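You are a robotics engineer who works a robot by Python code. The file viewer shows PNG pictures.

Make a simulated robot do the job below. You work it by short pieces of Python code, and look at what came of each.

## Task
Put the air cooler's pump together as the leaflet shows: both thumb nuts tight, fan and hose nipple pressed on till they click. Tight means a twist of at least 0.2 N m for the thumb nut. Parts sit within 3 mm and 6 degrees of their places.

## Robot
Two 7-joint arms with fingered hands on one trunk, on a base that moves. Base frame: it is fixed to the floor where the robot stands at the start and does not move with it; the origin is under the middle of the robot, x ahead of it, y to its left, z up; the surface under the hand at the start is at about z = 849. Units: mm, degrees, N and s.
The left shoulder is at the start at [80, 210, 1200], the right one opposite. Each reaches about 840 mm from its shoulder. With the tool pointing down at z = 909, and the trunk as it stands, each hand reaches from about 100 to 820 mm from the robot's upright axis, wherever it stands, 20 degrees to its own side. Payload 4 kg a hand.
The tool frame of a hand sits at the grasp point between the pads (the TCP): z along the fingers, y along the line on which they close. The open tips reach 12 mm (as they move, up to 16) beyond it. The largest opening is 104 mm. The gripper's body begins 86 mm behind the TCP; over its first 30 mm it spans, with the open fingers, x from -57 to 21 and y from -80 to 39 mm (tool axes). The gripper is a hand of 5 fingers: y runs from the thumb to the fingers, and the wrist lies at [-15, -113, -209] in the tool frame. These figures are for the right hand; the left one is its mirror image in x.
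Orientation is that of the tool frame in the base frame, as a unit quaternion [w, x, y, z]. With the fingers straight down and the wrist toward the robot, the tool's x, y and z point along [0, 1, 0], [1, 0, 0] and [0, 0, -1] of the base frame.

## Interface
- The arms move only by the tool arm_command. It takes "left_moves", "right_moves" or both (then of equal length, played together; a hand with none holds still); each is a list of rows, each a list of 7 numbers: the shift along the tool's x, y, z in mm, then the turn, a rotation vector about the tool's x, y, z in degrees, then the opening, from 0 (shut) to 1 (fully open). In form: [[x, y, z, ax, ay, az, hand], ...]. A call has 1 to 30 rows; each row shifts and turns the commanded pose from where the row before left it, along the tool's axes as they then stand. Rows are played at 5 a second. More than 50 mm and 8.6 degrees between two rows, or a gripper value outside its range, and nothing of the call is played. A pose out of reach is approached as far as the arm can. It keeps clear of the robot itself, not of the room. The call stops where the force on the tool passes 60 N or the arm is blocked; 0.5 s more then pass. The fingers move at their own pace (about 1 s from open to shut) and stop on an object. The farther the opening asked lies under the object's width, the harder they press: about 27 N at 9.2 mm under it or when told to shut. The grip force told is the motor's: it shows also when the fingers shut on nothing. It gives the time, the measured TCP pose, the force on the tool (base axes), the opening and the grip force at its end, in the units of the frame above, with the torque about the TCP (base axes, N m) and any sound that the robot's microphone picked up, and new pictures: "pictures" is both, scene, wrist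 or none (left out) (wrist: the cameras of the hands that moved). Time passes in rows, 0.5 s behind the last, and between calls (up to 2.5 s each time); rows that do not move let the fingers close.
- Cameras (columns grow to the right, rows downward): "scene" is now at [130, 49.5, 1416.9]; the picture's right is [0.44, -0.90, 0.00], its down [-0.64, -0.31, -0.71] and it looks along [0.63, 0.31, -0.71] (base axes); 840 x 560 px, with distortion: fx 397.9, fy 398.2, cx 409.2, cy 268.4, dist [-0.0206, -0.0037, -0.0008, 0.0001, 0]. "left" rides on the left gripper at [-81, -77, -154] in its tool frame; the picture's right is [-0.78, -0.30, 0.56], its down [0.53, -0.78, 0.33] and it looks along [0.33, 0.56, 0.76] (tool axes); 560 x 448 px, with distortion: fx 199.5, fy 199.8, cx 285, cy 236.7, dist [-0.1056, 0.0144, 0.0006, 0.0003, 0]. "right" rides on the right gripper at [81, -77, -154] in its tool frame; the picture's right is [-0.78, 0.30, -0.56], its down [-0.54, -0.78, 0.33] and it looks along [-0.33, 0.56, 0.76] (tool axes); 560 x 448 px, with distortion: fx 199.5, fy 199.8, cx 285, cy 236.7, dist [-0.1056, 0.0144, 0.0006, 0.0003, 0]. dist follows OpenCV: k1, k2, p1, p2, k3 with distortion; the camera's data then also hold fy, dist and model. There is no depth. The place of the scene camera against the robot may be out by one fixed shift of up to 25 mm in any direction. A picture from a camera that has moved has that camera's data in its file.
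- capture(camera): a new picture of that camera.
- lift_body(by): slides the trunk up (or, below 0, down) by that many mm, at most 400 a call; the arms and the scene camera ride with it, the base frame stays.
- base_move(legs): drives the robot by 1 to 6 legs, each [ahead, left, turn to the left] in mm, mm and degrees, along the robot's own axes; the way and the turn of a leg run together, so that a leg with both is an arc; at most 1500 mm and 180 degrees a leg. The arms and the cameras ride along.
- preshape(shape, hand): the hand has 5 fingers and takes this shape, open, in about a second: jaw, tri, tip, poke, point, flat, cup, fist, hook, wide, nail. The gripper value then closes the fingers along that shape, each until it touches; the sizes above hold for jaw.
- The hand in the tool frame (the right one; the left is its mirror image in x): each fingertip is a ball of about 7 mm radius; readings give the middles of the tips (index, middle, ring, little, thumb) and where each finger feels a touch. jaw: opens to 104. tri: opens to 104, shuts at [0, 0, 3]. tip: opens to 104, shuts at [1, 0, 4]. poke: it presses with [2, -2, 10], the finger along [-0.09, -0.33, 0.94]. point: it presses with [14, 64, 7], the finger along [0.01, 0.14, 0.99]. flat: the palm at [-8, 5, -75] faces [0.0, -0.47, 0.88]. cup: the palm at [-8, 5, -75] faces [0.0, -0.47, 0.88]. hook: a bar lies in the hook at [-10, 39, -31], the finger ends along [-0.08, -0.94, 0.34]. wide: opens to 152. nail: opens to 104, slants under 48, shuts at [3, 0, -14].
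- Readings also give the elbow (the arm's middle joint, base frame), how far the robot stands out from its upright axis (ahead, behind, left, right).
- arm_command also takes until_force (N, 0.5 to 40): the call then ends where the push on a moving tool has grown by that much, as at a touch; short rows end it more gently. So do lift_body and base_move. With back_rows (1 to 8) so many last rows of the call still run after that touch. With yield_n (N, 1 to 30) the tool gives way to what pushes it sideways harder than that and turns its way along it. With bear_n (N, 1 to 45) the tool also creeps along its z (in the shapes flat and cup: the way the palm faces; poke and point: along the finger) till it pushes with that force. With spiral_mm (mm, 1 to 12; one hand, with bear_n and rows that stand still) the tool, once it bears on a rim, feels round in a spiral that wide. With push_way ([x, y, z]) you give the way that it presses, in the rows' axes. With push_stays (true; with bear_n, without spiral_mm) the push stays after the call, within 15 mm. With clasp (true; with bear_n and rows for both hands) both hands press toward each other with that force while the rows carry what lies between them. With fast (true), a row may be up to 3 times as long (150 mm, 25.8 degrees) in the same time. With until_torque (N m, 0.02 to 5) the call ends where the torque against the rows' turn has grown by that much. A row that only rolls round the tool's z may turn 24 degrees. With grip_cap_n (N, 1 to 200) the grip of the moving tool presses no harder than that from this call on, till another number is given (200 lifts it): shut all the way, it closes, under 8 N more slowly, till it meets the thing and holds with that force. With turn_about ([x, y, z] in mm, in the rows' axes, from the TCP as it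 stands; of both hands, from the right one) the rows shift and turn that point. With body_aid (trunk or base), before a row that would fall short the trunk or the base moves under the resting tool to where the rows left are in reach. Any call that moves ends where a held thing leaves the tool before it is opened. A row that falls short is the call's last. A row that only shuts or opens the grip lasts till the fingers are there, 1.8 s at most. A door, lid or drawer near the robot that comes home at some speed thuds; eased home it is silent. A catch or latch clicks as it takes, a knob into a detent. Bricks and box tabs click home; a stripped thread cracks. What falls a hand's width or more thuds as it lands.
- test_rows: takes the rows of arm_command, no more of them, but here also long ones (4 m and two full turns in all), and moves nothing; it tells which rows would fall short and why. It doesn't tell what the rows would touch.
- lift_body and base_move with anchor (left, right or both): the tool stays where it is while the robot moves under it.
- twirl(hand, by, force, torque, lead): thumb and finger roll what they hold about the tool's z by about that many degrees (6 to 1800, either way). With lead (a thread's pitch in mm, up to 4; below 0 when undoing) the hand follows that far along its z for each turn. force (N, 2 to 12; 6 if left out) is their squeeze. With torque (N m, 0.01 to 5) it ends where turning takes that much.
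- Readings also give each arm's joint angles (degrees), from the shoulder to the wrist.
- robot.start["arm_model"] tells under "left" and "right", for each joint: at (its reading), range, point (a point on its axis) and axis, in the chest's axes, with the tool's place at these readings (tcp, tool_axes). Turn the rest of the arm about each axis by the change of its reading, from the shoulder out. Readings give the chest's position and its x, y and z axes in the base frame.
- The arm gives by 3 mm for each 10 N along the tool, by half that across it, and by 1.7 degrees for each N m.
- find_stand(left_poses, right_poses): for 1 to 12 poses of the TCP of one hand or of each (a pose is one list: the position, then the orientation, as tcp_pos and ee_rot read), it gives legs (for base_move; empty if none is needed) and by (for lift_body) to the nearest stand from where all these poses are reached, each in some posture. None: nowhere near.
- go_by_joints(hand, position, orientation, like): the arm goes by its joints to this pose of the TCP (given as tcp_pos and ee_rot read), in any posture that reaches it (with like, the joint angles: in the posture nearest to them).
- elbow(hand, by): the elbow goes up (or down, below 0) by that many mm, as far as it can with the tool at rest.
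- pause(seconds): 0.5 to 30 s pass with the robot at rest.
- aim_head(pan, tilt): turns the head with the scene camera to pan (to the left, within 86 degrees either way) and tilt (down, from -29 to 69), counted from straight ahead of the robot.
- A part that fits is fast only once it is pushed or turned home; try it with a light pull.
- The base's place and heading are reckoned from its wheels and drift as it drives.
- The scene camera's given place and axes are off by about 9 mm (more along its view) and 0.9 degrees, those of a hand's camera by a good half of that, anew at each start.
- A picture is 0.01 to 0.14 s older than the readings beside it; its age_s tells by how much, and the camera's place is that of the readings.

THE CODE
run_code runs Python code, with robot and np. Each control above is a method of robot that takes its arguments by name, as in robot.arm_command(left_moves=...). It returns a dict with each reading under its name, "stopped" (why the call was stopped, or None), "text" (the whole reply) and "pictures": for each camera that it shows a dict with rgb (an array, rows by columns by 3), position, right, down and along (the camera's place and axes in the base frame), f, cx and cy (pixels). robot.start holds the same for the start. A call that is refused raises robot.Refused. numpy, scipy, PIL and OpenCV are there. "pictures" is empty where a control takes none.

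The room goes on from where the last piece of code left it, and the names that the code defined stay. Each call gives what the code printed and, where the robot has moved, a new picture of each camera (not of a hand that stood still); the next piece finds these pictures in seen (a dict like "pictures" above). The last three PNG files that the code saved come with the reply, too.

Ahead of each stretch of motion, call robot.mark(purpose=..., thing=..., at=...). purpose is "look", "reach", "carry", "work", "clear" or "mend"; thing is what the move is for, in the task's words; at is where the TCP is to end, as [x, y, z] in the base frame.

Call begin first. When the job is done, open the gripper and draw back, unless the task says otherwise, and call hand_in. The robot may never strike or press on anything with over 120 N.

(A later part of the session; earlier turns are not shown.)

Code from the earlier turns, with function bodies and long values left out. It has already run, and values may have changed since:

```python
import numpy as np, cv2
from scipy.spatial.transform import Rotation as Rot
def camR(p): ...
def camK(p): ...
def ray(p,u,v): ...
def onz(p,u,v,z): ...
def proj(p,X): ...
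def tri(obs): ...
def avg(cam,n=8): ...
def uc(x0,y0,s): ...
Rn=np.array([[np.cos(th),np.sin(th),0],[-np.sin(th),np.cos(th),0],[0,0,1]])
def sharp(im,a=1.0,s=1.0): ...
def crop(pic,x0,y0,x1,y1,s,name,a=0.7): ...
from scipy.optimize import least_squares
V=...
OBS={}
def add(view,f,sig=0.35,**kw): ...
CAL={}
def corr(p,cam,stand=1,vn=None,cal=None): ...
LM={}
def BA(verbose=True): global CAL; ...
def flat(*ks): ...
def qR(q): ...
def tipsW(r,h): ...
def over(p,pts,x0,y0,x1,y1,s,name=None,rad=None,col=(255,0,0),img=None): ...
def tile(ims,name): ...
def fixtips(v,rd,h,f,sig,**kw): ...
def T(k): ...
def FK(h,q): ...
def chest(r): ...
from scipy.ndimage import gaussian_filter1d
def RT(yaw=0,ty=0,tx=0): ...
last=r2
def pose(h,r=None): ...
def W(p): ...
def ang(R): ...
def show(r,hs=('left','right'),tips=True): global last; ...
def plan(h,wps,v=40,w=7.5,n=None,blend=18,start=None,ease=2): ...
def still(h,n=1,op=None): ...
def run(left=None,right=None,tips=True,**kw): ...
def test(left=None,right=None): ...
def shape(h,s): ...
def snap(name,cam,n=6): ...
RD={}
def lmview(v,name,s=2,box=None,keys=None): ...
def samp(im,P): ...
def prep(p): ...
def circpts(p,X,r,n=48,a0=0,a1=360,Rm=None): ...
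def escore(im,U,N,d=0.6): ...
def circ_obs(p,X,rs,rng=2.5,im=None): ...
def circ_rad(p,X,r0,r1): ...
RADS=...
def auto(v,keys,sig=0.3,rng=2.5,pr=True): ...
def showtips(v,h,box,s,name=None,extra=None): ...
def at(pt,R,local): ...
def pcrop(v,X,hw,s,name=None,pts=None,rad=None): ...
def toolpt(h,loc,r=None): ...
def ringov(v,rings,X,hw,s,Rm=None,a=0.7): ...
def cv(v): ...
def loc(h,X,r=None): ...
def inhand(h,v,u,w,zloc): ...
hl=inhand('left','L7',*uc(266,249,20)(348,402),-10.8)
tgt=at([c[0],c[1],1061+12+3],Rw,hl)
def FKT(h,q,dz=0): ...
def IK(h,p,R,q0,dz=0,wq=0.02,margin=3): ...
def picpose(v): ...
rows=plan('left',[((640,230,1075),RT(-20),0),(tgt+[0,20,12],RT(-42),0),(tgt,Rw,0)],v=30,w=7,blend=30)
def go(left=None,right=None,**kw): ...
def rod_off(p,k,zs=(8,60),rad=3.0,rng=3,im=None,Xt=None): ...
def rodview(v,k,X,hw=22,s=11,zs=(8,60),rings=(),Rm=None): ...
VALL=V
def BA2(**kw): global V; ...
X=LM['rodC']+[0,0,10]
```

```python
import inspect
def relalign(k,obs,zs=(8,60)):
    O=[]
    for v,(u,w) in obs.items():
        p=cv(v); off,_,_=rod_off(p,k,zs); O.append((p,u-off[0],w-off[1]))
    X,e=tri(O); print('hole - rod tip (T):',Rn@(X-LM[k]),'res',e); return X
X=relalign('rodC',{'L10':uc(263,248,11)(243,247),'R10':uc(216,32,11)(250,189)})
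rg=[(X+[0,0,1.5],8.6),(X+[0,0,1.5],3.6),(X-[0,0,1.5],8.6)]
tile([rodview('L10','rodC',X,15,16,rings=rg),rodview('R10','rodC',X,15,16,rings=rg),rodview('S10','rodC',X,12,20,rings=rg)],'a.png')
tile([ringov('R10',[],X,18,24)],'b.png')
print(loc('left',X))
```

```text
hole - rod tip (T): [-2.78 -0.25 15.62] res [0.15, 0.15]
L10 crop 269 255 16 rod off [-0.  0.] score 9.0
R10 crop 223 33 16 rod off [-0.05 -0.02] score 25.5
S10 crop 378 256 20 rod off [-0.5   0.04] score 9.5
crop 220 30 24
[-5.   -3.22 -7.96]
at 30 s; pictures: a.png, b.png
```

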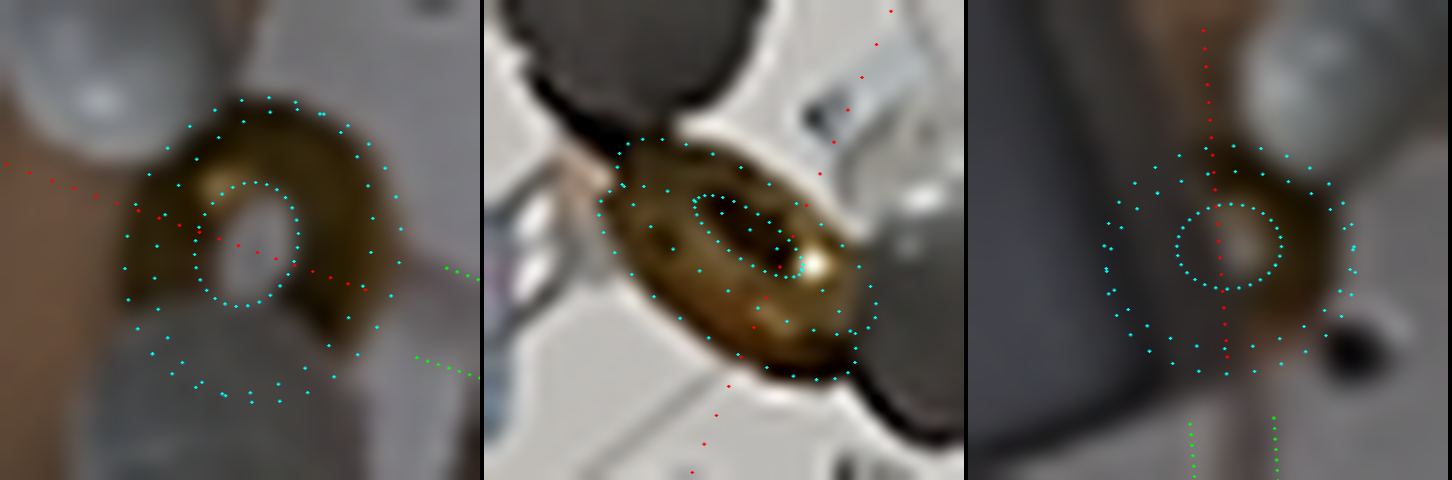

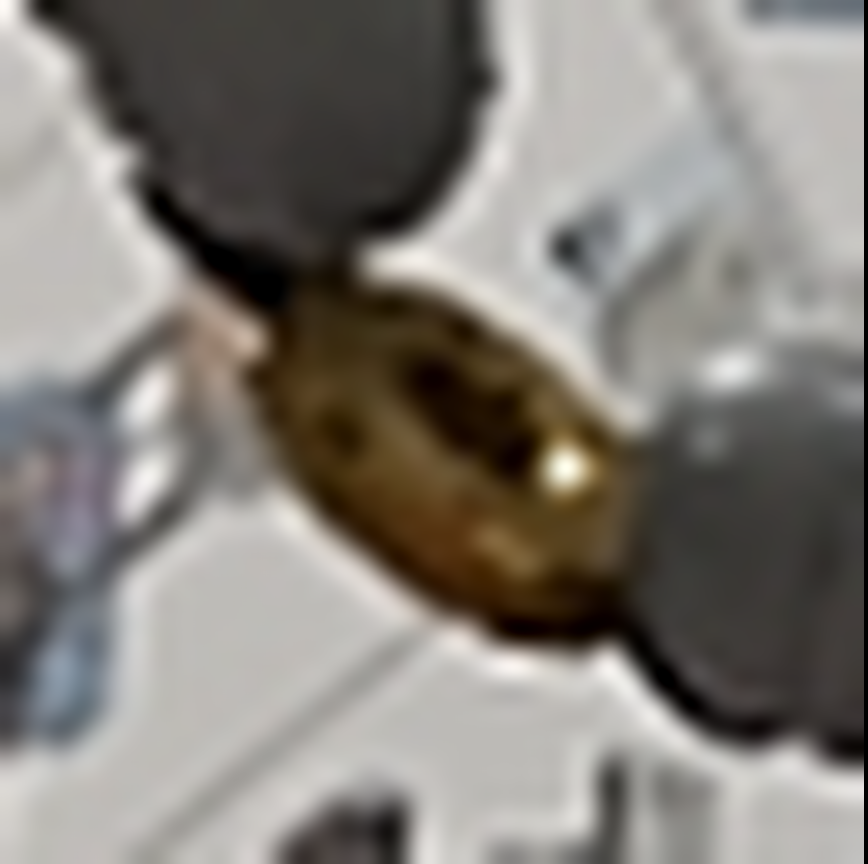

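```python
def rel(h,d,n=None,op=None,v=8,**kw):
    p,R=pose(h); return plan(h,[(p+np.array(d,float),R,op)],n=n,v=v,**kw)
robot.mark(purpose="carry",thing="brass washer onto the shaft",at=W(pose('left')[0]+[2.8,.25,-40]))
r=go(left=rel('left',[2.8,0.25,-10],n=3))
snap('L11','left',12); snap('R11','right',12)
X2=X+Rn.T@np.array([2.8,.25,-10])
def reg(v,keys,sp=0.8,sr=0.2,pr=False,iters=2):
    """register one view on known landmarks"""
    p,cam,st=V[v]; CAL.pop(v,None)
    for it in range(iters):
        q=cv(v); im=prep(q); ob=[circ_obs(q,LM[k],RADS[k],2.5 if it==0 else 1.0,im) for k in keys]; U=np.array([o[0] for o in ob]); Xs=np.array([LM[k] for k in keys])
        def f(e):
            cal=dict(CAL); cal[v]=e; return np.r_[((proj(corr(p,cam,st,v,cal),Xs)-U)/0.25).ravel(),e[:3]/sp,e[3:]/sr]
        s=least_squares(f,np.zeros(6),loss='soft_l1'); CAL[v]=s.x
    e=np.linalg.norm(proj(cv(v),Xs)-U,axis=1); print(v,'reg',s.x,'med %.2f'%np.median(e),[(k,round(float(a),1)) for k,a in zip(keys,e) if a>0.7])
KS=['red1','red2','bl1','bl2','bl3','g1','g2','g3','purple','tube1','tube2','w1','w2','nut2','nip','sp2']
reg('L11',KS); reg('R11',KS)
rg=[(X2+[0,0,1.5],8.6),(X2+[0,0,1.5],3.6),(X2-[0,0,1.5],8.6)]
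tile([rodview('L11','rodC',X2,20,17,rings=rg),rodview('R11','rodC',X2,20,17,rings=rg)],'a.png')
```

```text
t=31.1 stopped=None
left T [ 690.06   88.37 1056.3 ] yaw,ty,tx [-44.95  -0.1    0.06] F [-0.81 -0.45  0.  ] M [-0.01 -0.02  0.02] open 9.2 grip 5.0 nail
  tips [[-3.0, 12.4, -13.2], [9.4, -2.5, -57.1], [24.8, -4.7, -63.9], [38.0, -6.6, -69.0], [-2.6, -14.6, -14.8]] q [-6.2, 25.3, -12.1, 102.7, 20.8, -92.6, -19.1] elb [ 407.02  261.79 1072.  ]
  >> left_touch: [[-1.2, 7.0, -7.7], -, -, -, [-2.9, -10.8, -8.0]]
  >> left joints allow a turn about the tool's z of: [180.0, -210.0]
L11 reg [-1.39  0.51  0.07  0.08  0.12  0.04] med 0.19 [('tube2', 1.4)]
R11 reg [-0.22 -0.02  0.47  0.23  0.02  0.04] med 0.10 []
L11 crop 265 249 17 rod off [-0.1   0.28] score 10.3
R11 crop 216 38 17 rod off [-0.05 -0.02] score 26.3
at 31 s; pictures: scene, left, a.png
```

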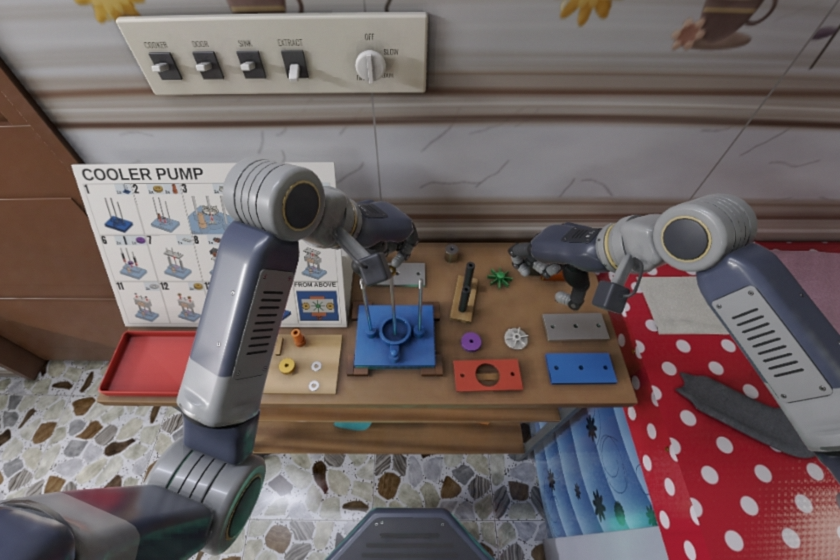

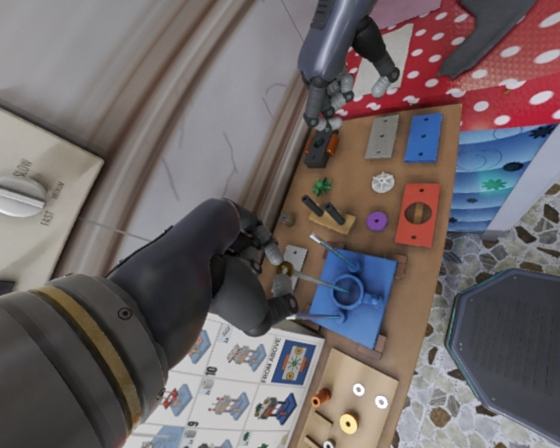

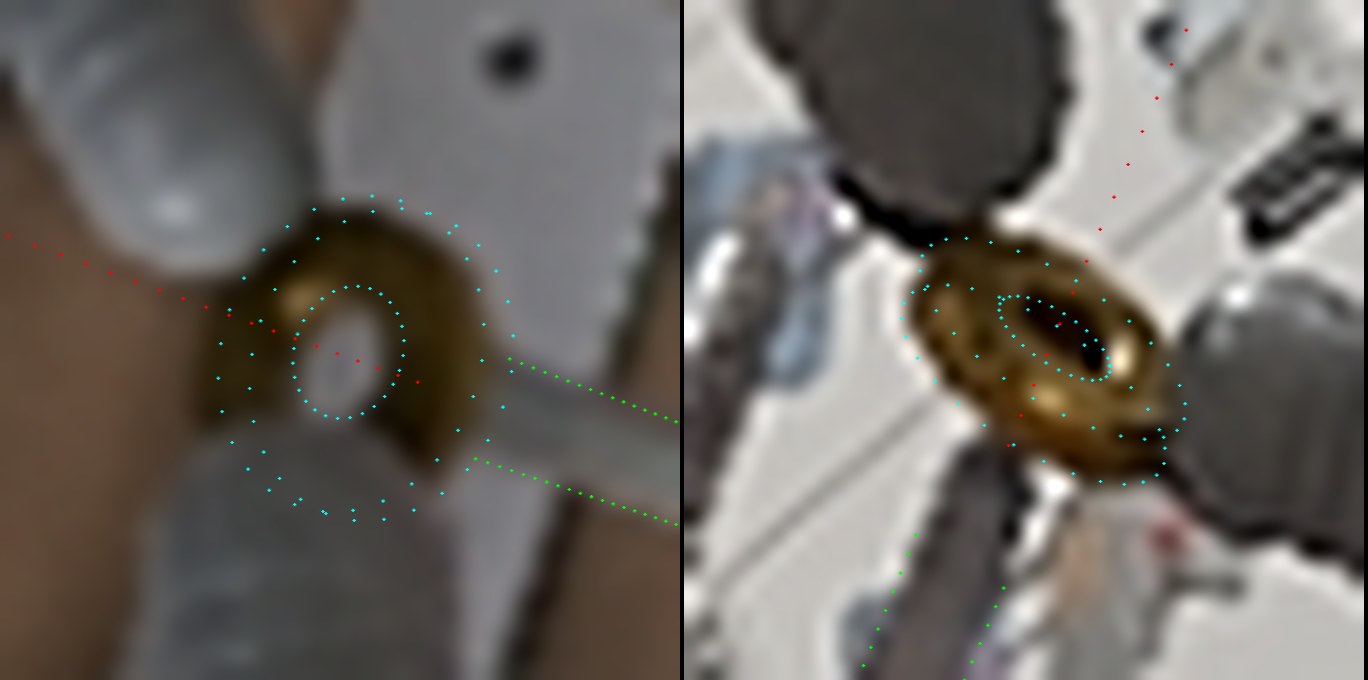

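```python
robot.mark(purpose="carry",thing="brass washer onto the shaft",at=W(pose('left')[0]+[0,0,-52]))
r=go(left=[[0,0,3,0,0,0,0]]*3+[[0,0,5,0,0,0,0]]*8+[[0,0,3,0,0,0,0]],until_force=2.5)
snap('L12','left',6); snap('R12','right',6)
X3=X2-[0,0,52]
tile([ringov('L12',[],X3,40,9),ringov('R12',[],X3,40,9)],'a.png')
```

```text
t=32.5 stopped=stopped in row 4 (left hand): the force on the tool changed by as much as was asked; the commanded pose now lies on the row's line, as far along as the tool got
left T [ 690.65   87.08 1047.7 ] yaw,ty,tx [-45.1    0.06   0.1 ] F [-1.53 -0.39 -0.2 ] M [0.04 0.   0.01] open 8.8 grip 5.0 nail
  tips [[-3.2, 11.2, -13.0], [9.4, -2.5, -57.1], [24.8, -4.7, -63.9], [38.0, -6.6, -69.0], [-2.0, -15.0, -15.1]] q [-6.2, 24.1, -12.2, 102.0, 20.5, -91.0, -19.7] elb [ 401.37  264.96 1068.4 ]
  >> left_touch: [[-2.2, 7.3, -7.0], -, -, -, [-3.2, -9.7, -6.9]]
  >> left joints allow a turn about the tool's z of: [180.0, -210.0]
  >> stopped in row 4 (left hand): the force on the tool changed by as much as was asked; the commanded pose now lies on the row's line, as far along as the tool got
crop 267 239 9
crop 180 58 9
at 32 s; pictures: scene, left, a.png
```

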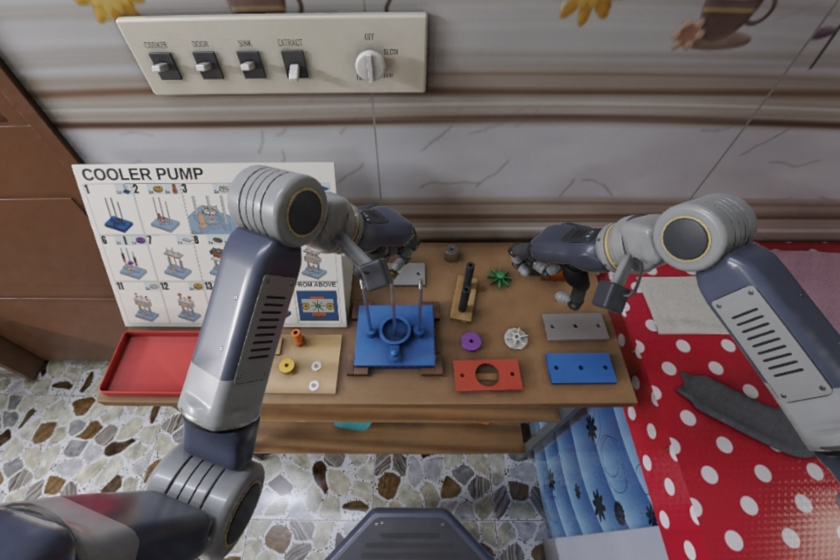

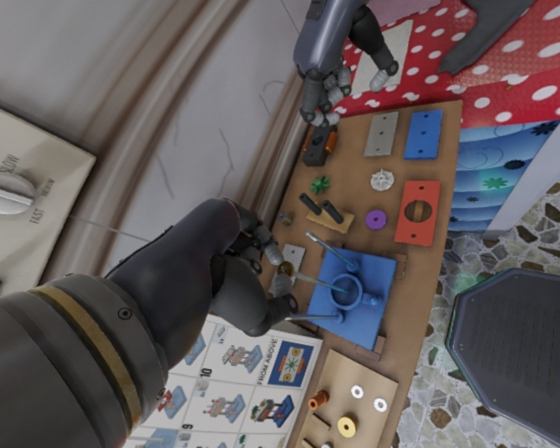

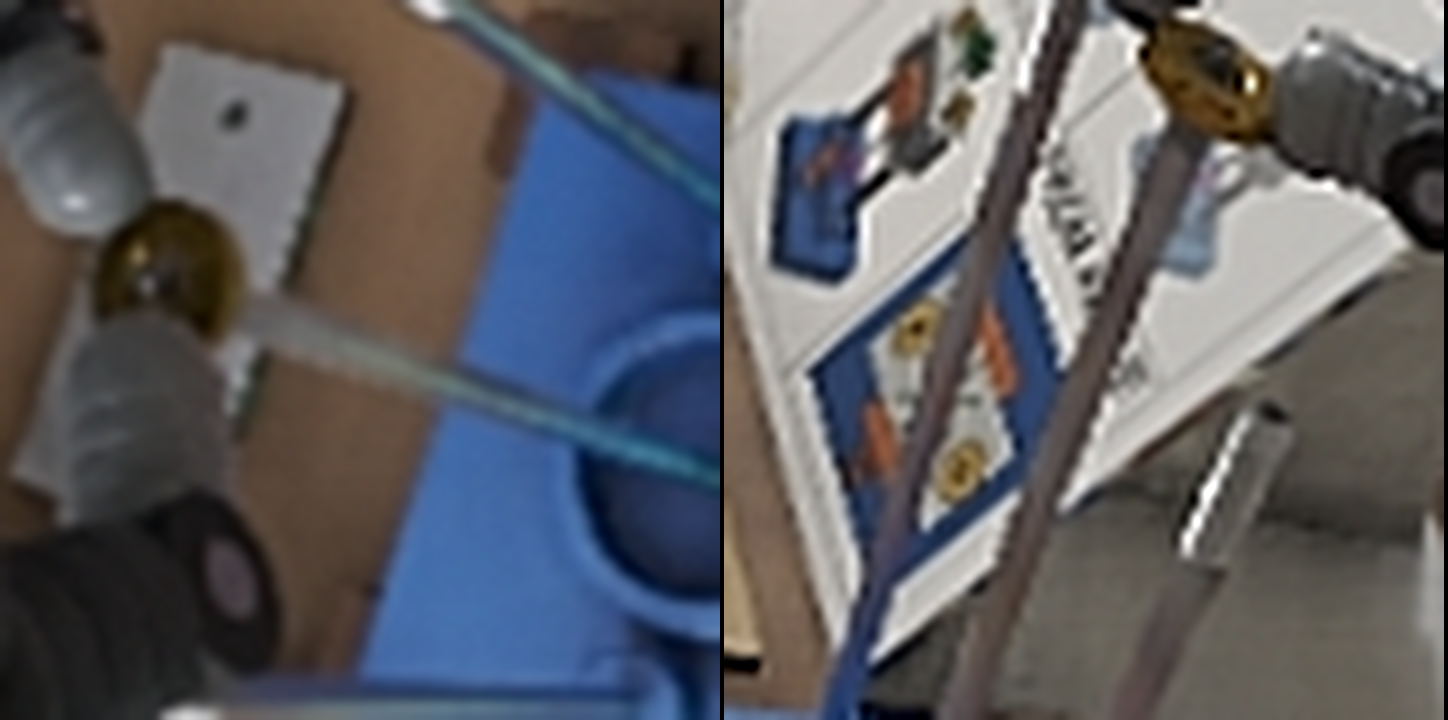

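```python
p0,R0_=pose('left'); d=R0_.T@np.array([-0.4,-0.1,-2.])
r=go(left=[[*map(float,d),0,0,0,0]]+[[0,0,4,0,0,0,0]]+[[0,0,5,0,0,0,0]]*7+[[0,0,3,0,0,0,0]],until_force=4)
snap('L12','left',6); snap('R12','right',6)
X3=toolpt('left',[-5,-3,-8])
tile([ringov('L12',[],X3,40,9),ringov('R12',[],X3,40,9)],'a.png')
```

```text
t=34.9 stopped=None
left T [ 689.87   87.27 1005.  ] yaw,ty,tx [-44.95  -0.1    0.06] F [ 0.36  0.4  -0.2 ] M [-0.02  0.01  0.  ] open 8.9 grip 4.6 nail
  tips [[-3.2, 11.2, -13.0], [9.4, -2.5, -57.1], [24.8, -4.7, -63.9], [38.0, -6.6, -69.0], [-2.0, -15.0, -15.1]] q [-5.8, 19.0, -12.5, 98.8, 19.8, -83.4, -22.8] elb [ 377.13  266.64 1057.1 ]
  >> left_touch: [[-2.5, 6.9, -7.2], -, -, -, [-3.1, -9.6, -7.4]]
  >> left joints allow a turn about the tool's z of: [170.0, -210.0]
crop 245 231 9
crop 180 57 9
at 35 s; pictures: scene, left, a.png
```

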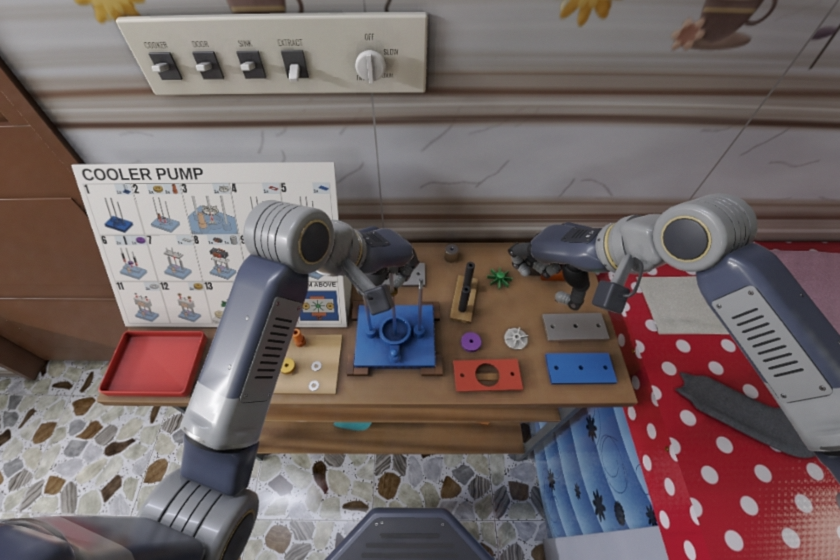

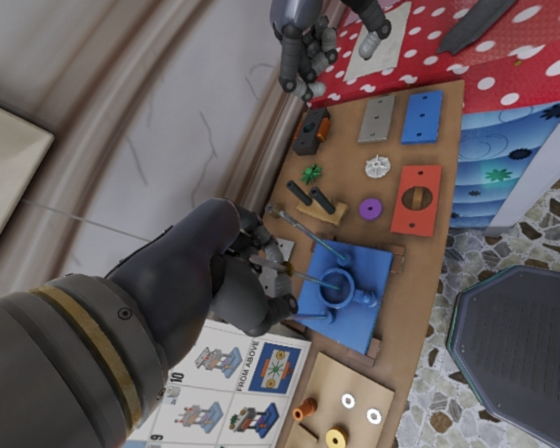

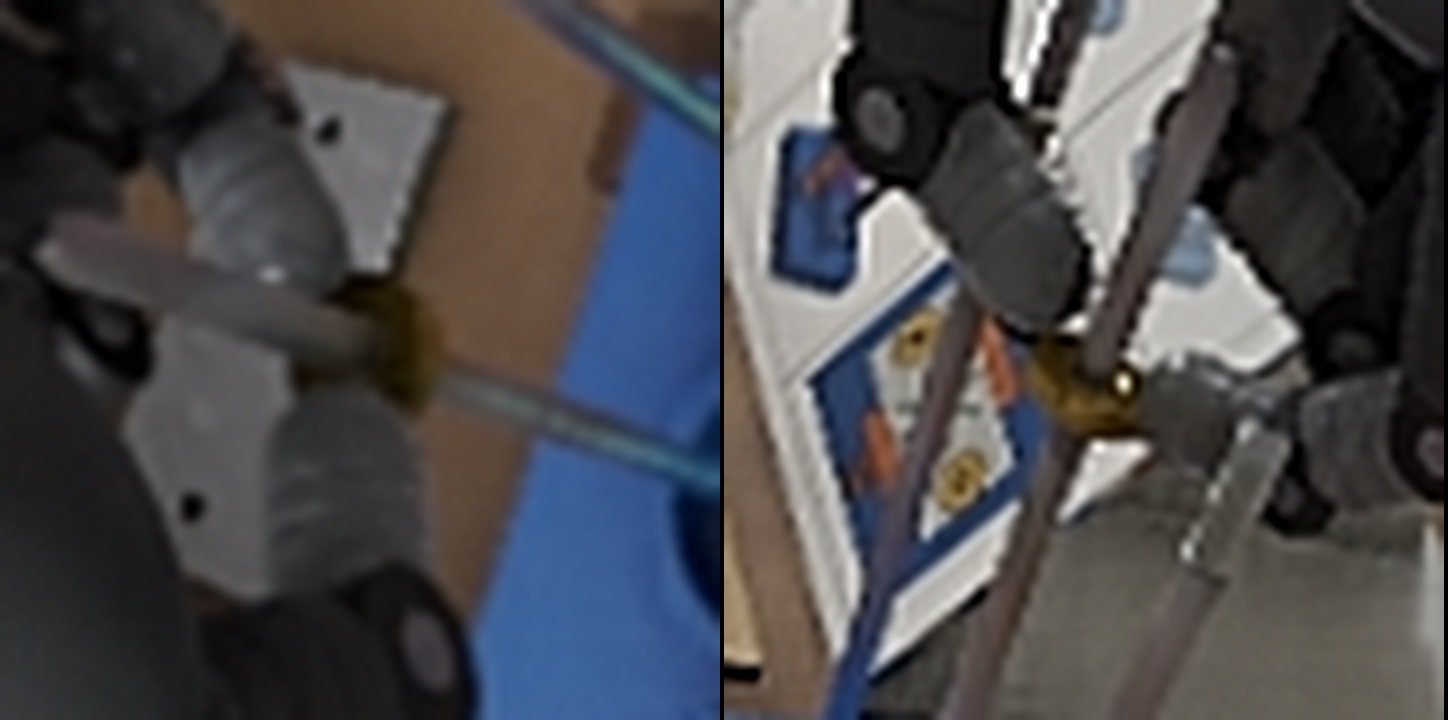

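```python
p0,R0_=pose('left'); Rnip=RT(-85,25); nb=T('nip')
hov=np.array([nb[0],nb[1],884.])-Rnip[:,2]*50
robot.mark(purpose="clear",thing="brass washer",at=W(p0+[0,0,70]))
r=go(left=still('left',1,24)+plan('left',[(p0+[0,0,70],R0_,24)],v=22,ease=1)[:0]+still('left',1,24),tips=False)
rows=plan('left',[(p0+[0,0,72],R0_,24),((655,190,1082),RT(-65,10),30),(hov,Rnip,40)],v=35,blend=20)
robot.mark(purpose="reach",thing="hose nipple",at=W(hov))
r=go(left=rows); shape('left','tip')
snap('L13','left',10); snap('R13','right',10); snap('S13','scene',10)
Xc=Rn.T@np.array([684.4,85.7,874])
tile([ringov(v,[],Xc,30,8) for v in ('L13','R13','S13')],'a.png')
```

```text
t=36.4 stopped=None
left T [ 690.09   87.29 1005.1 ] yaw,ty,tx [-44.95  -0.1    0.06] F [-0.52  0.62 -0.1 ] M [ 0.02 -0.02 -0.02] open 24.1 grip 0.1 nail
  >> left_mean force: [-0.33, -0.08, -0.1]
  >> right_mean force: [0.18, 0.08, 0.32]
  >> left joints allow a turn about the tool's z of: [170.0, -210.0]
  >> heard: thud
t=39.2 stopped=None
left T [651.02 258.43 929.  ] yaw,ty,tx [-85.25  24.86   0.01] F [ 0.35  0.94 -0.9 ] M [-0.02  0.02 -0.05] open 38.3 grip 0.0 nail
  tips [[-2.1, 27.2, -12.9], [8.8, -3.2, -46.9], [25.2, -6.0, -55.0], [36.2, -9.1, -62.9], [-1.8, -27.8, -15.1]] q [21.4, 2.6, -2.1, 98.5, 42.0, -88.2, -109.6] elb [ 291.63  267.46 1045.6 ]
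  >> left joints allow a turn about the tool's z of: [210.0, -80.0]
t=40.1 stopped=None
left T [651.14 258.17 929.4 ] yaw,ty,tx [-85.22  24.77   0.14] F [ 0.54 -0.84 -0.5 ] M [0.02 0.02 0.  ] open 90.9 grip 0.1 tip
  tips [[0.3, 58.2, 1.9], [8.8, -3.2, -46.9], [25.2, -6.0, -55.0], [36.2, -9.1, -62.9], [-1.5, -57.7, 2.4]] q [21.4, 2.6, -2.2, 98.6, 41.9, -88.2, -109.4] elb [ 291.63  267.46 1045.6 ]
crop 246 156 8
crop 164 136 8
crop 365 302 8
at 47 s; pictures: scene, left, a.png
```

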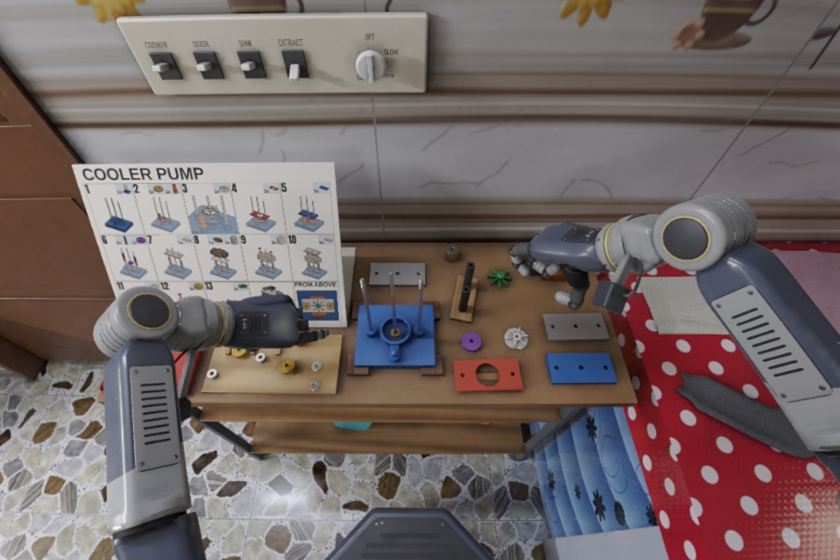

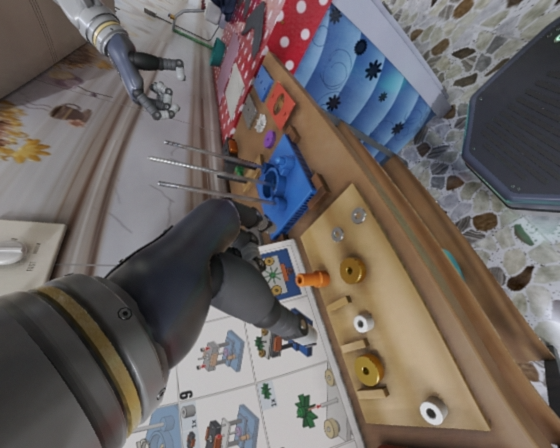

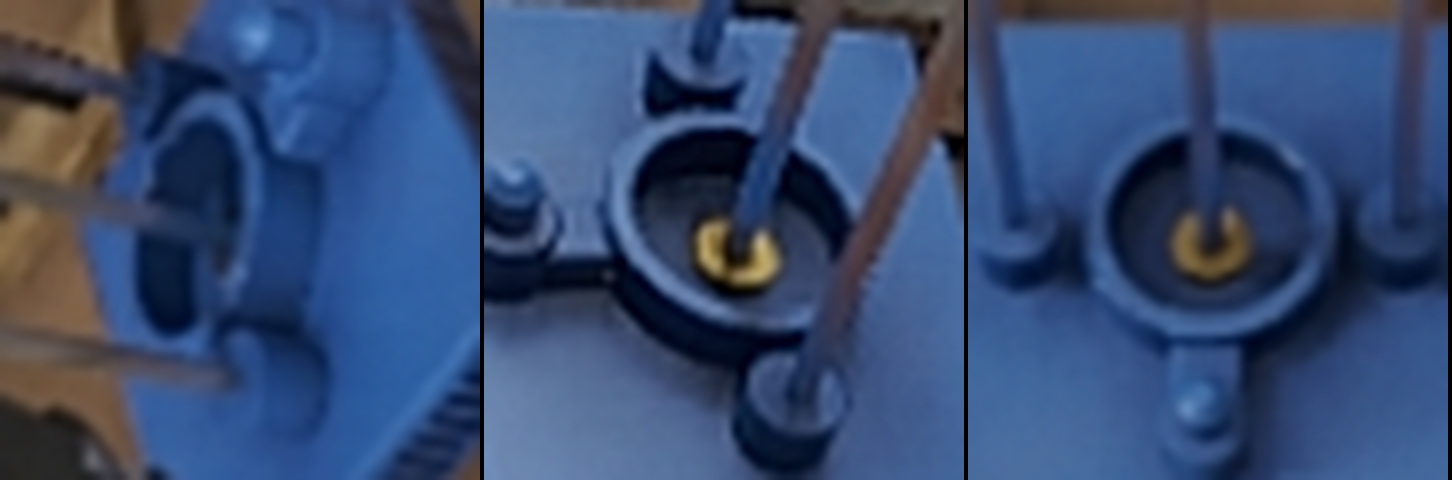

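```python
def snap(name,cam,n=8):
    robot.capture(camera=cam); p=avg(cam,n); V[name]=(p,cam,1); RD[name]=last; CAL.pop(name,None); return p
snap('L13','left',10); snap('R13','right',10)
reg('L13',['w1','w2','nut2','nut1','sp1','sp2']); reg('R13',KS)
def Wp(*a): return Rn.T@np.array(a,float)
nb=T('nip'); sg=T('spig')
rg=[(Wp(nb[0],nb[1],z),r_) for z,r_ in ((898,7.2),(871.5,7.2),(871.5,9.5),(857.7,9.5))]
rs=[(Wp(sg[0],sg[1],z),r_) for z,r_ in ((899,2),(894,5.5),(884.5,5.5),(884.5,10.5),(870.5,10.5))]
tile([ringov('L13',rg,Wp(nb[0],nb[1],878),24,14),ringov('L13',rs,Wp(sg[0],sg[1],885),16,21)],'a.png')
tile([ringov('R13',rs,Wp(sg[0],sg[1],885),14,17),ringov('S1',rs,Wp(sg[0],sg[1],885),14,17),ringov('L9',rs,Wp(sg[0],sg[1],885),22,11)],'b.png')
tile([ringov('R13',[],Wp(sg[0],sg[1],885),14,17),ringov('S1',[],Wp(sg[0],sg[1],885),14,17),ringov('L9',[],Wp(sg[0],sg[1],885),22,11)],'c.png')
```

```text
L13 reg [-1.    1.02  0.25  0.04  0.11  0.39] med 0.19 []
R13 reg [-0.14 -0.07  0.34  0.24  0.05  0.05] med 0.10 []
crop 288 254 14
crop 268 144 21
crop 152 149 17
crop 377 296 17
crop 492 184 11
crop 152 149 17
crop 377 296 17
crop 492 184 11
at 53 s; pictures: a.png, b.png, c.png
```

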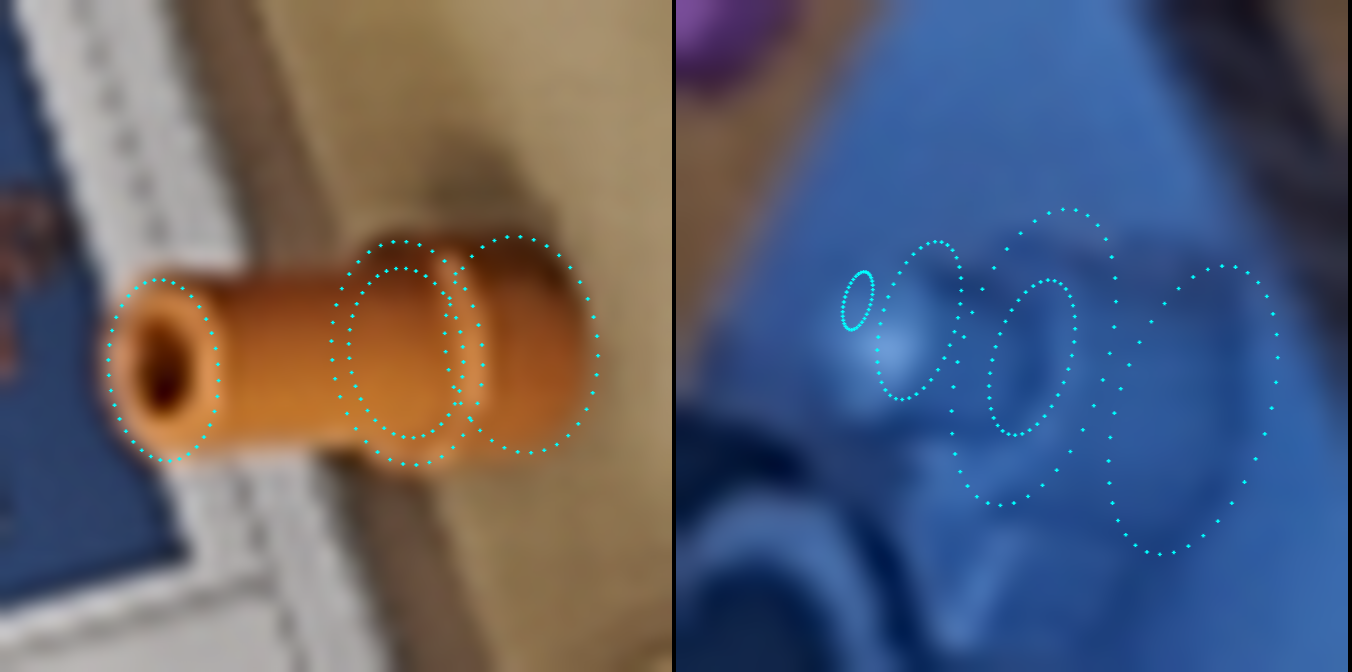

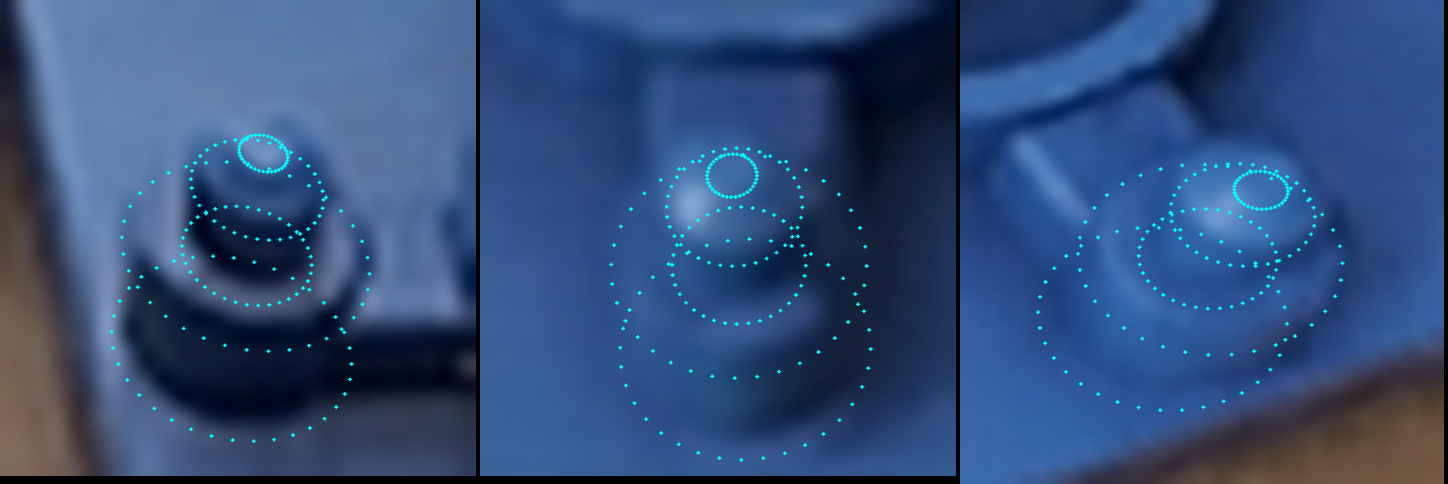

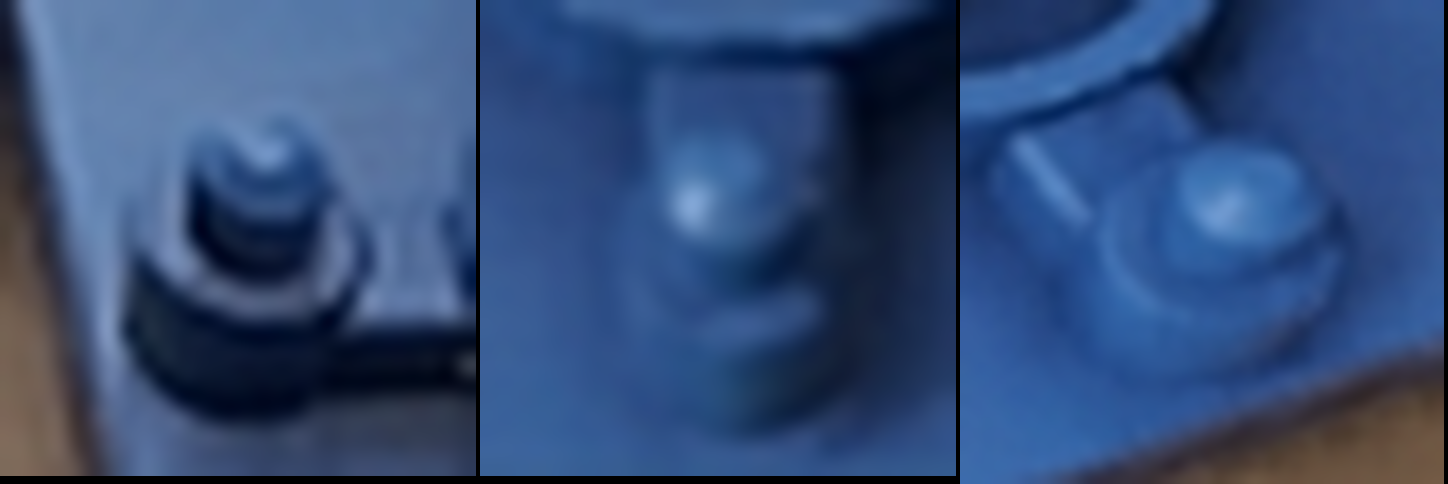

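```python
def snap(name,cam,n=3):
    p=avg(cam,n); V[name]=(p,cam,1); RD[name]=last; CAL.pop(name,None); return p
for h in ('left','right'):
    ds=[qR(RD[v][h+'_ee_rot']).T@(V[v][0]['position']-np.array(RD[v][h+'_tcp_pos'])) for v in RD if V[v][1]==h]
    print(h,np.mean(ds,0),np.std(ds,0))
Mc=np.array([[-0.7765,-0.295,0.557],[0.534,-0.7775,0.3325],[0.3345,0.5555,0.761]]).T; u_,s_,vt_=np.linalg.svd(Mc); Mc=u_@vt_
Mr=np.diag([-1,1,1])@Mc@np.diag([-1,1,1])
MNT={'left':(np.array([-81.,-77,-154]),Mc),'right':(np.array([81.,-77,-154]),Mr)}
def vpose(v):
    """tool pose from the registered hand picture"""
    p,h,_=V[v]; q=corr(p,h,1,v if v in CAL else None); e=CAL[h]
    Rc=camR(q)@Rot.from_rotvec(np.radians(e[3:])).as_matrix().T; o=q['position']-Rc@e[:3]; Rt=Rc@MNT[h][1].T
    return Rn@(o-Rt@MNT[h][0]),Rn@Rt
for v in ('L2','L3','L4','L10','L11','L13','R2','R4','R10','R13'): h=V[v][1]; a,B=vpose(v); print(v,a-pose(h,RD[v])[0],ang(B)-ang(pose(h,RD[v])[1]))
g=at([nb[0],nb[1],885],Rnip,[-1,0,3])
robot.mark(purpose="reach",thing="hose nipple",at=W(g))
r=go(left=plan('left',[(g-Rnip[:,2]*22,Rnip,32),(g,Rnip,26)],v=14,blend=6)); print(pose('left')[0]-g)
snap('L14','left'); reg('L14',['w1','w2','nut2','nut1','sp1','sp2']); print(vpose('L14')[0]-g)
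tile([ringov('L14',rg,Wp(nb[0],nb[1],885),36,12)],'a.png')
```

```text
left [ -82.48  -76.64 -153.99] [0.9  0.89 0.57]
right [  81.32  -76.94 -154.42] [0.34 0.88 0.76]
L2 [-0.87 -1.22  0.87] [-0.05 -0.01  0.12]
L3 [-0.76 -3.02  0.1 ] [-0.03  0.04 -0.03]
L4 [ 1.22  0.2  -0.72] [-0.06 -0.07 -0.13]
L10 [-2.44 -0.65  0.14] [-0.17  0.02  0.09]
L11 [-1.35 -1.26  0.51] [-0.17  0.01  0.18]
L13 [-2.17  0.34 -0.49] [0.36 0.   0.05]
R2 [-0.44  0.46  0.29] [ 0.15  0.01 -0.09]
R4 [-0.51  0.63  0.2 ] [0.13 0.03 0.  ]
R10 [-0.98  0.4   1.55] [ 0.11  0.14 -0.09]
R13 [-0.9   0.41  1.47] [ 0.22  0.01 -0.01]
t=55.1 stopped=None
left T [672.65 258.05 888.1 ] yaw,ty,tx [-85.13  25.2   -0.09] F [ 0.22 -0.83 -0.4 ] M [ 0.01 -0.01 -0.03] open 28.1 grip 0.0 tip
  tips [[-0.1, 17.4, 4.3], [8.8, -4.7, -47.1], [24.8, -6.6, -56.1], [35.4, -8.2, -61.3], [0.1, -23.0, 3.0]] q [20.6, 4.7, -2.6, 88.2, 42.5, -80.9, -114.2] elb [ 301.34  275.48 1045.9 ]
  >> left joints allow a turn about the tool's z of: [210.0, -150.0]
[ 1.16 -1.24 -0.04]
L14 reg [-1.55  2.33 -0.34 -0.02  0.05  0.21] med 0.24 [('w2', 0.9)]
[-1.18  0.19 -0.9 ]
crop 251 235 12
at 55 s; pictures: scene, left, a.png
```

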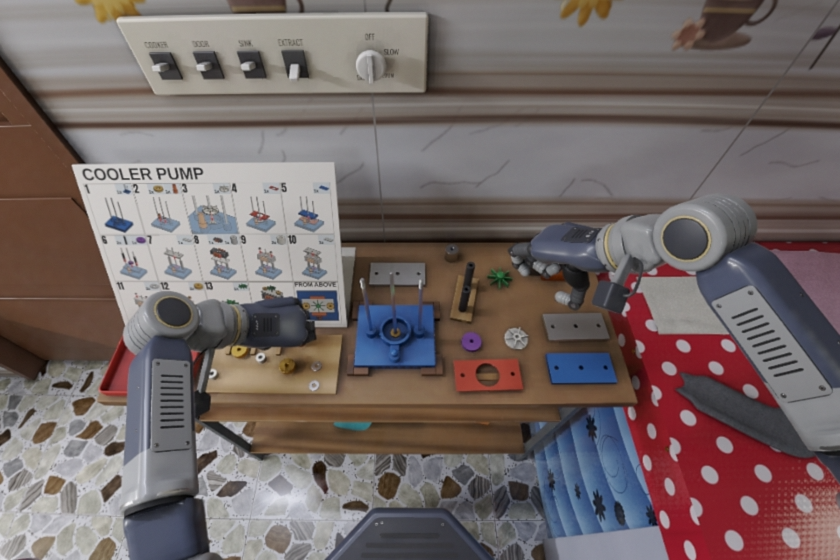

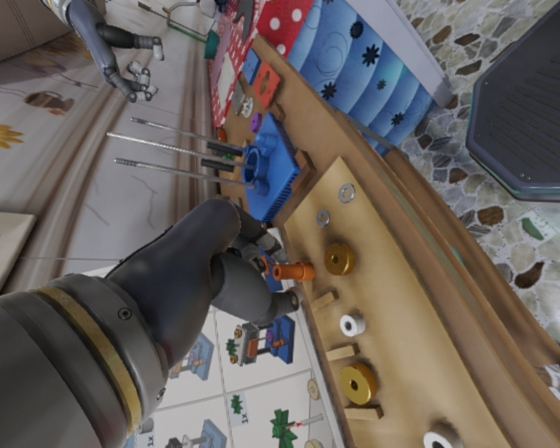

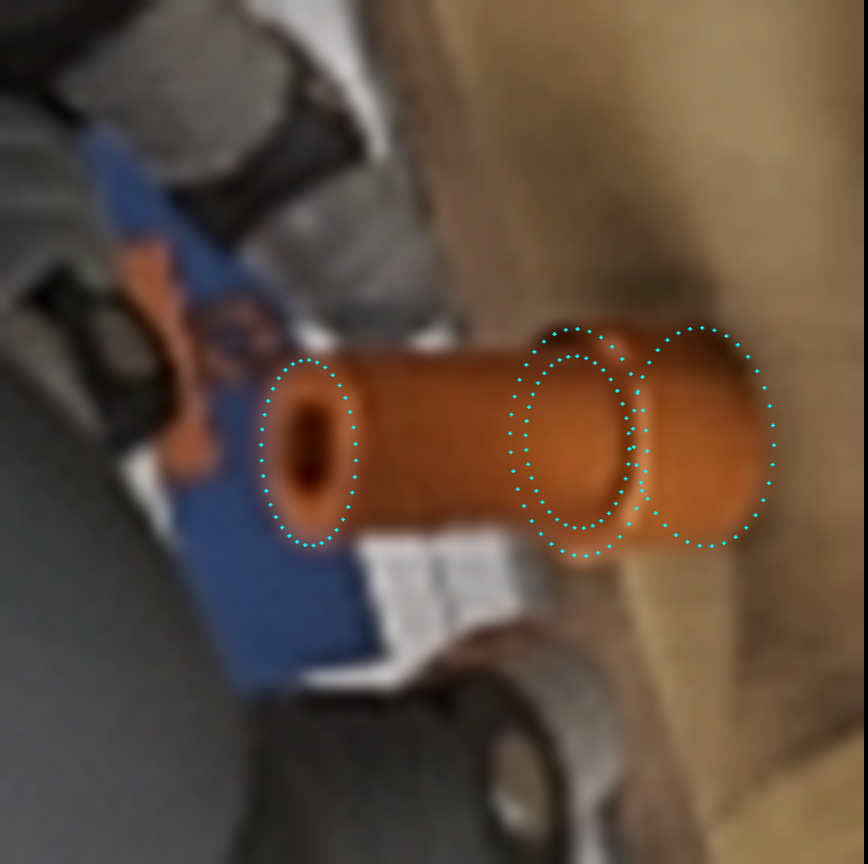

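```python
MNT['left']=(np.array([-82.4,-76.7,-154]),Mc); MNT['right']=(np.array([81.3,-77,-154.3]),Mr)
r=go(left=rel('left',[-1.3,0.3,0],n=1,op=21)+still('left',1,0),grip_cap_n=200)
snap('L15','left'); reg('L15',['w1','w2','nut2','nut1','sp1','sp2']); print(vpose('L15')[0]-g)
tile([ringov('L15',rg,Wp(nb[0],nb[1],885),36,12)],'a.png')
```

```text
t=56.4 stopped=None
left T [671.2  259.01 888.2 ] yaw,ty,tx [-85.11  25.23   0.01] F [-0.87 -0.32  0.7 ] M [0.01 0.01 0.  ] open 10.3 grip 16.2 tip
  tips [[-0.6, 8.2, 2.9], [8.1, -4.5, -52.9], [25.0, -7.1, -59.3], [35.5, -7.3, -65.1], [0.7, -11.5, 1.8]] q [20.7, 4.6, -2.5, 88.4, 42.5, -81.1, -114.4] elb [ 297.89  269.93 1048.3 ]
  >> left_touch: [[-0.8, 5.3, 3.9], -, -, -, [2.3, -8.0, 2.9]]
  >> left joints allow a turn about the tool's z of: [210.0, -150.0]
L15 reg [-2.    1.39  0.07  0.02  0.06  0.17] med 0.20 [('w2', 0.8)]
[-1.29  1.43 -0.26]
crop 250 235 12
at 56 s; pictures: scene, left, a.png
```

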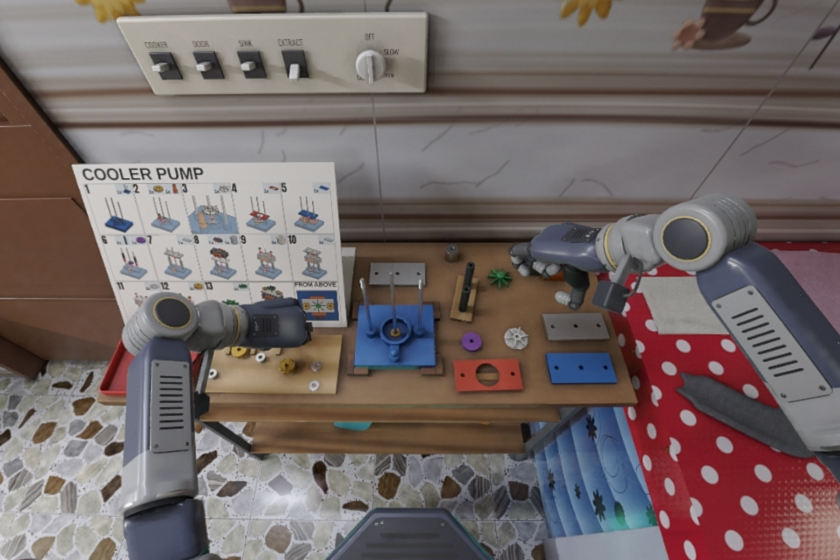

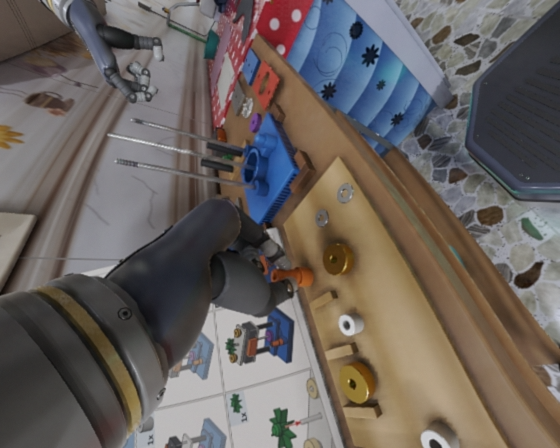

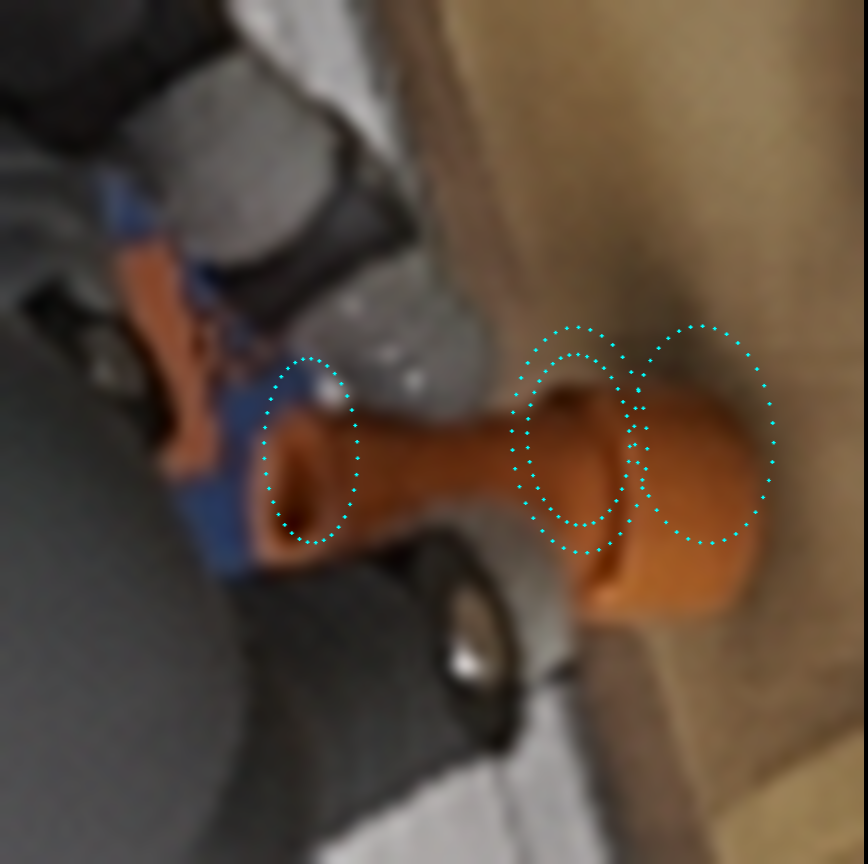

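```python
p0,R0_=vpose('L15'); sg=np.array([637.8,85.8]); pm,_=pose('left')
nl=R0_.T@(np.array([nb[0]+1.3,nb[1]+3,857.7])-p0); print('bottom in hand',nl)
tg=at([sg[0],sg[1],908],Rnip,nl)
rows=plan('left',[(pm+[-4,0,22],Rnip,0),((632,215,tg[2]+6),Rnip,0),((tg[0]-1,tg[1]+22,tg[2]+4),Rnip,0),(tg,Rnip,0)],v=28,blend=16)
robot.mark(purpose="carry",thing="hose nipple onto its spigot",at=W(tg))
r=go(left=rows); print(pose('left')[0]-tg)
snap('L16','left',4); snap('R16','right',4); snap('S16','scene',4)
reg('R16',['red1','red2','bl1','bl2','bl3','g1','g2','g3','purple','tube1','tube2']); reg('L16',['w1','w2','nut2','nut1','sp2','purple','red1','red2'])
def nipr(b,ax=(0,0,1)):
    ax=np.array(ax,float); return [(Wp(*(np.array(b)+ax*z)),r_) for z,r_ in ((40.3,7.3),(13.8,9.5),(0,9.3))]
rs=[(Wp(sg[0],sg[1],z),r_) for z,r_ in ((896,5.5),(886.5,10))]
b=np.array([sg[0],sg[1],908.])
tile([ringov('L16',nipr(b)+rs,Wp(*b),42,8),ringov('R16',nipr(b)+rs,Wp(*b),24,14)],'a.png')
tile([ringov('L16',[],Wp(*b),42,8),ringov('R16',[],Wp(*b),24,14)],'b.png')
```

```text
bottom in hand [-10.07  -1.23  28.62]
t=59.4 stopped=None
left T [634.04  84.39 936.9 ] yaw,ty,tx [-84.93  24.95  -0.2 ] F [-1.21 -0.08 -0.8 ] M [ 0.01 -0.   -0.02] open 9.6 grip 16.1 tip
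  tips [[-0.6, 8.2, 2.9], [8.0, -2.3, -59.4], [25.3, -4.3, -66.7], [37.2, -6.0, -70.4], [-1.4, -11.1, 1.7]] q [3.3, -1.2, -20.1, 103.4, 27.8, -68.3, -79.6] elb [ 271.42  273.93 1048.  ]
  >> left_touch: [[0.9, 5.0, 3.5], -, -, -, [1.4, -6.9, 3.1]]
  >> left joints allow a turn about the tool's z of: [220.0, -70.0]
[-0.91  0.08 -1.29]
R16 reg [-0.25  0.38  0.21  0.17  0.02  0.  ] med 0.06 []
L16 reg [-1.02  2.92  0.3  -0.22  0.02 -0.39] med 0.45 [('w2', 0.7), ('nut1', 1.7)]
crop 264 229 8
crop 143 129 14
crop 264 229 8
crop 143 129 14
at 59 s; pictures: scene, left, a.png, b.png
```

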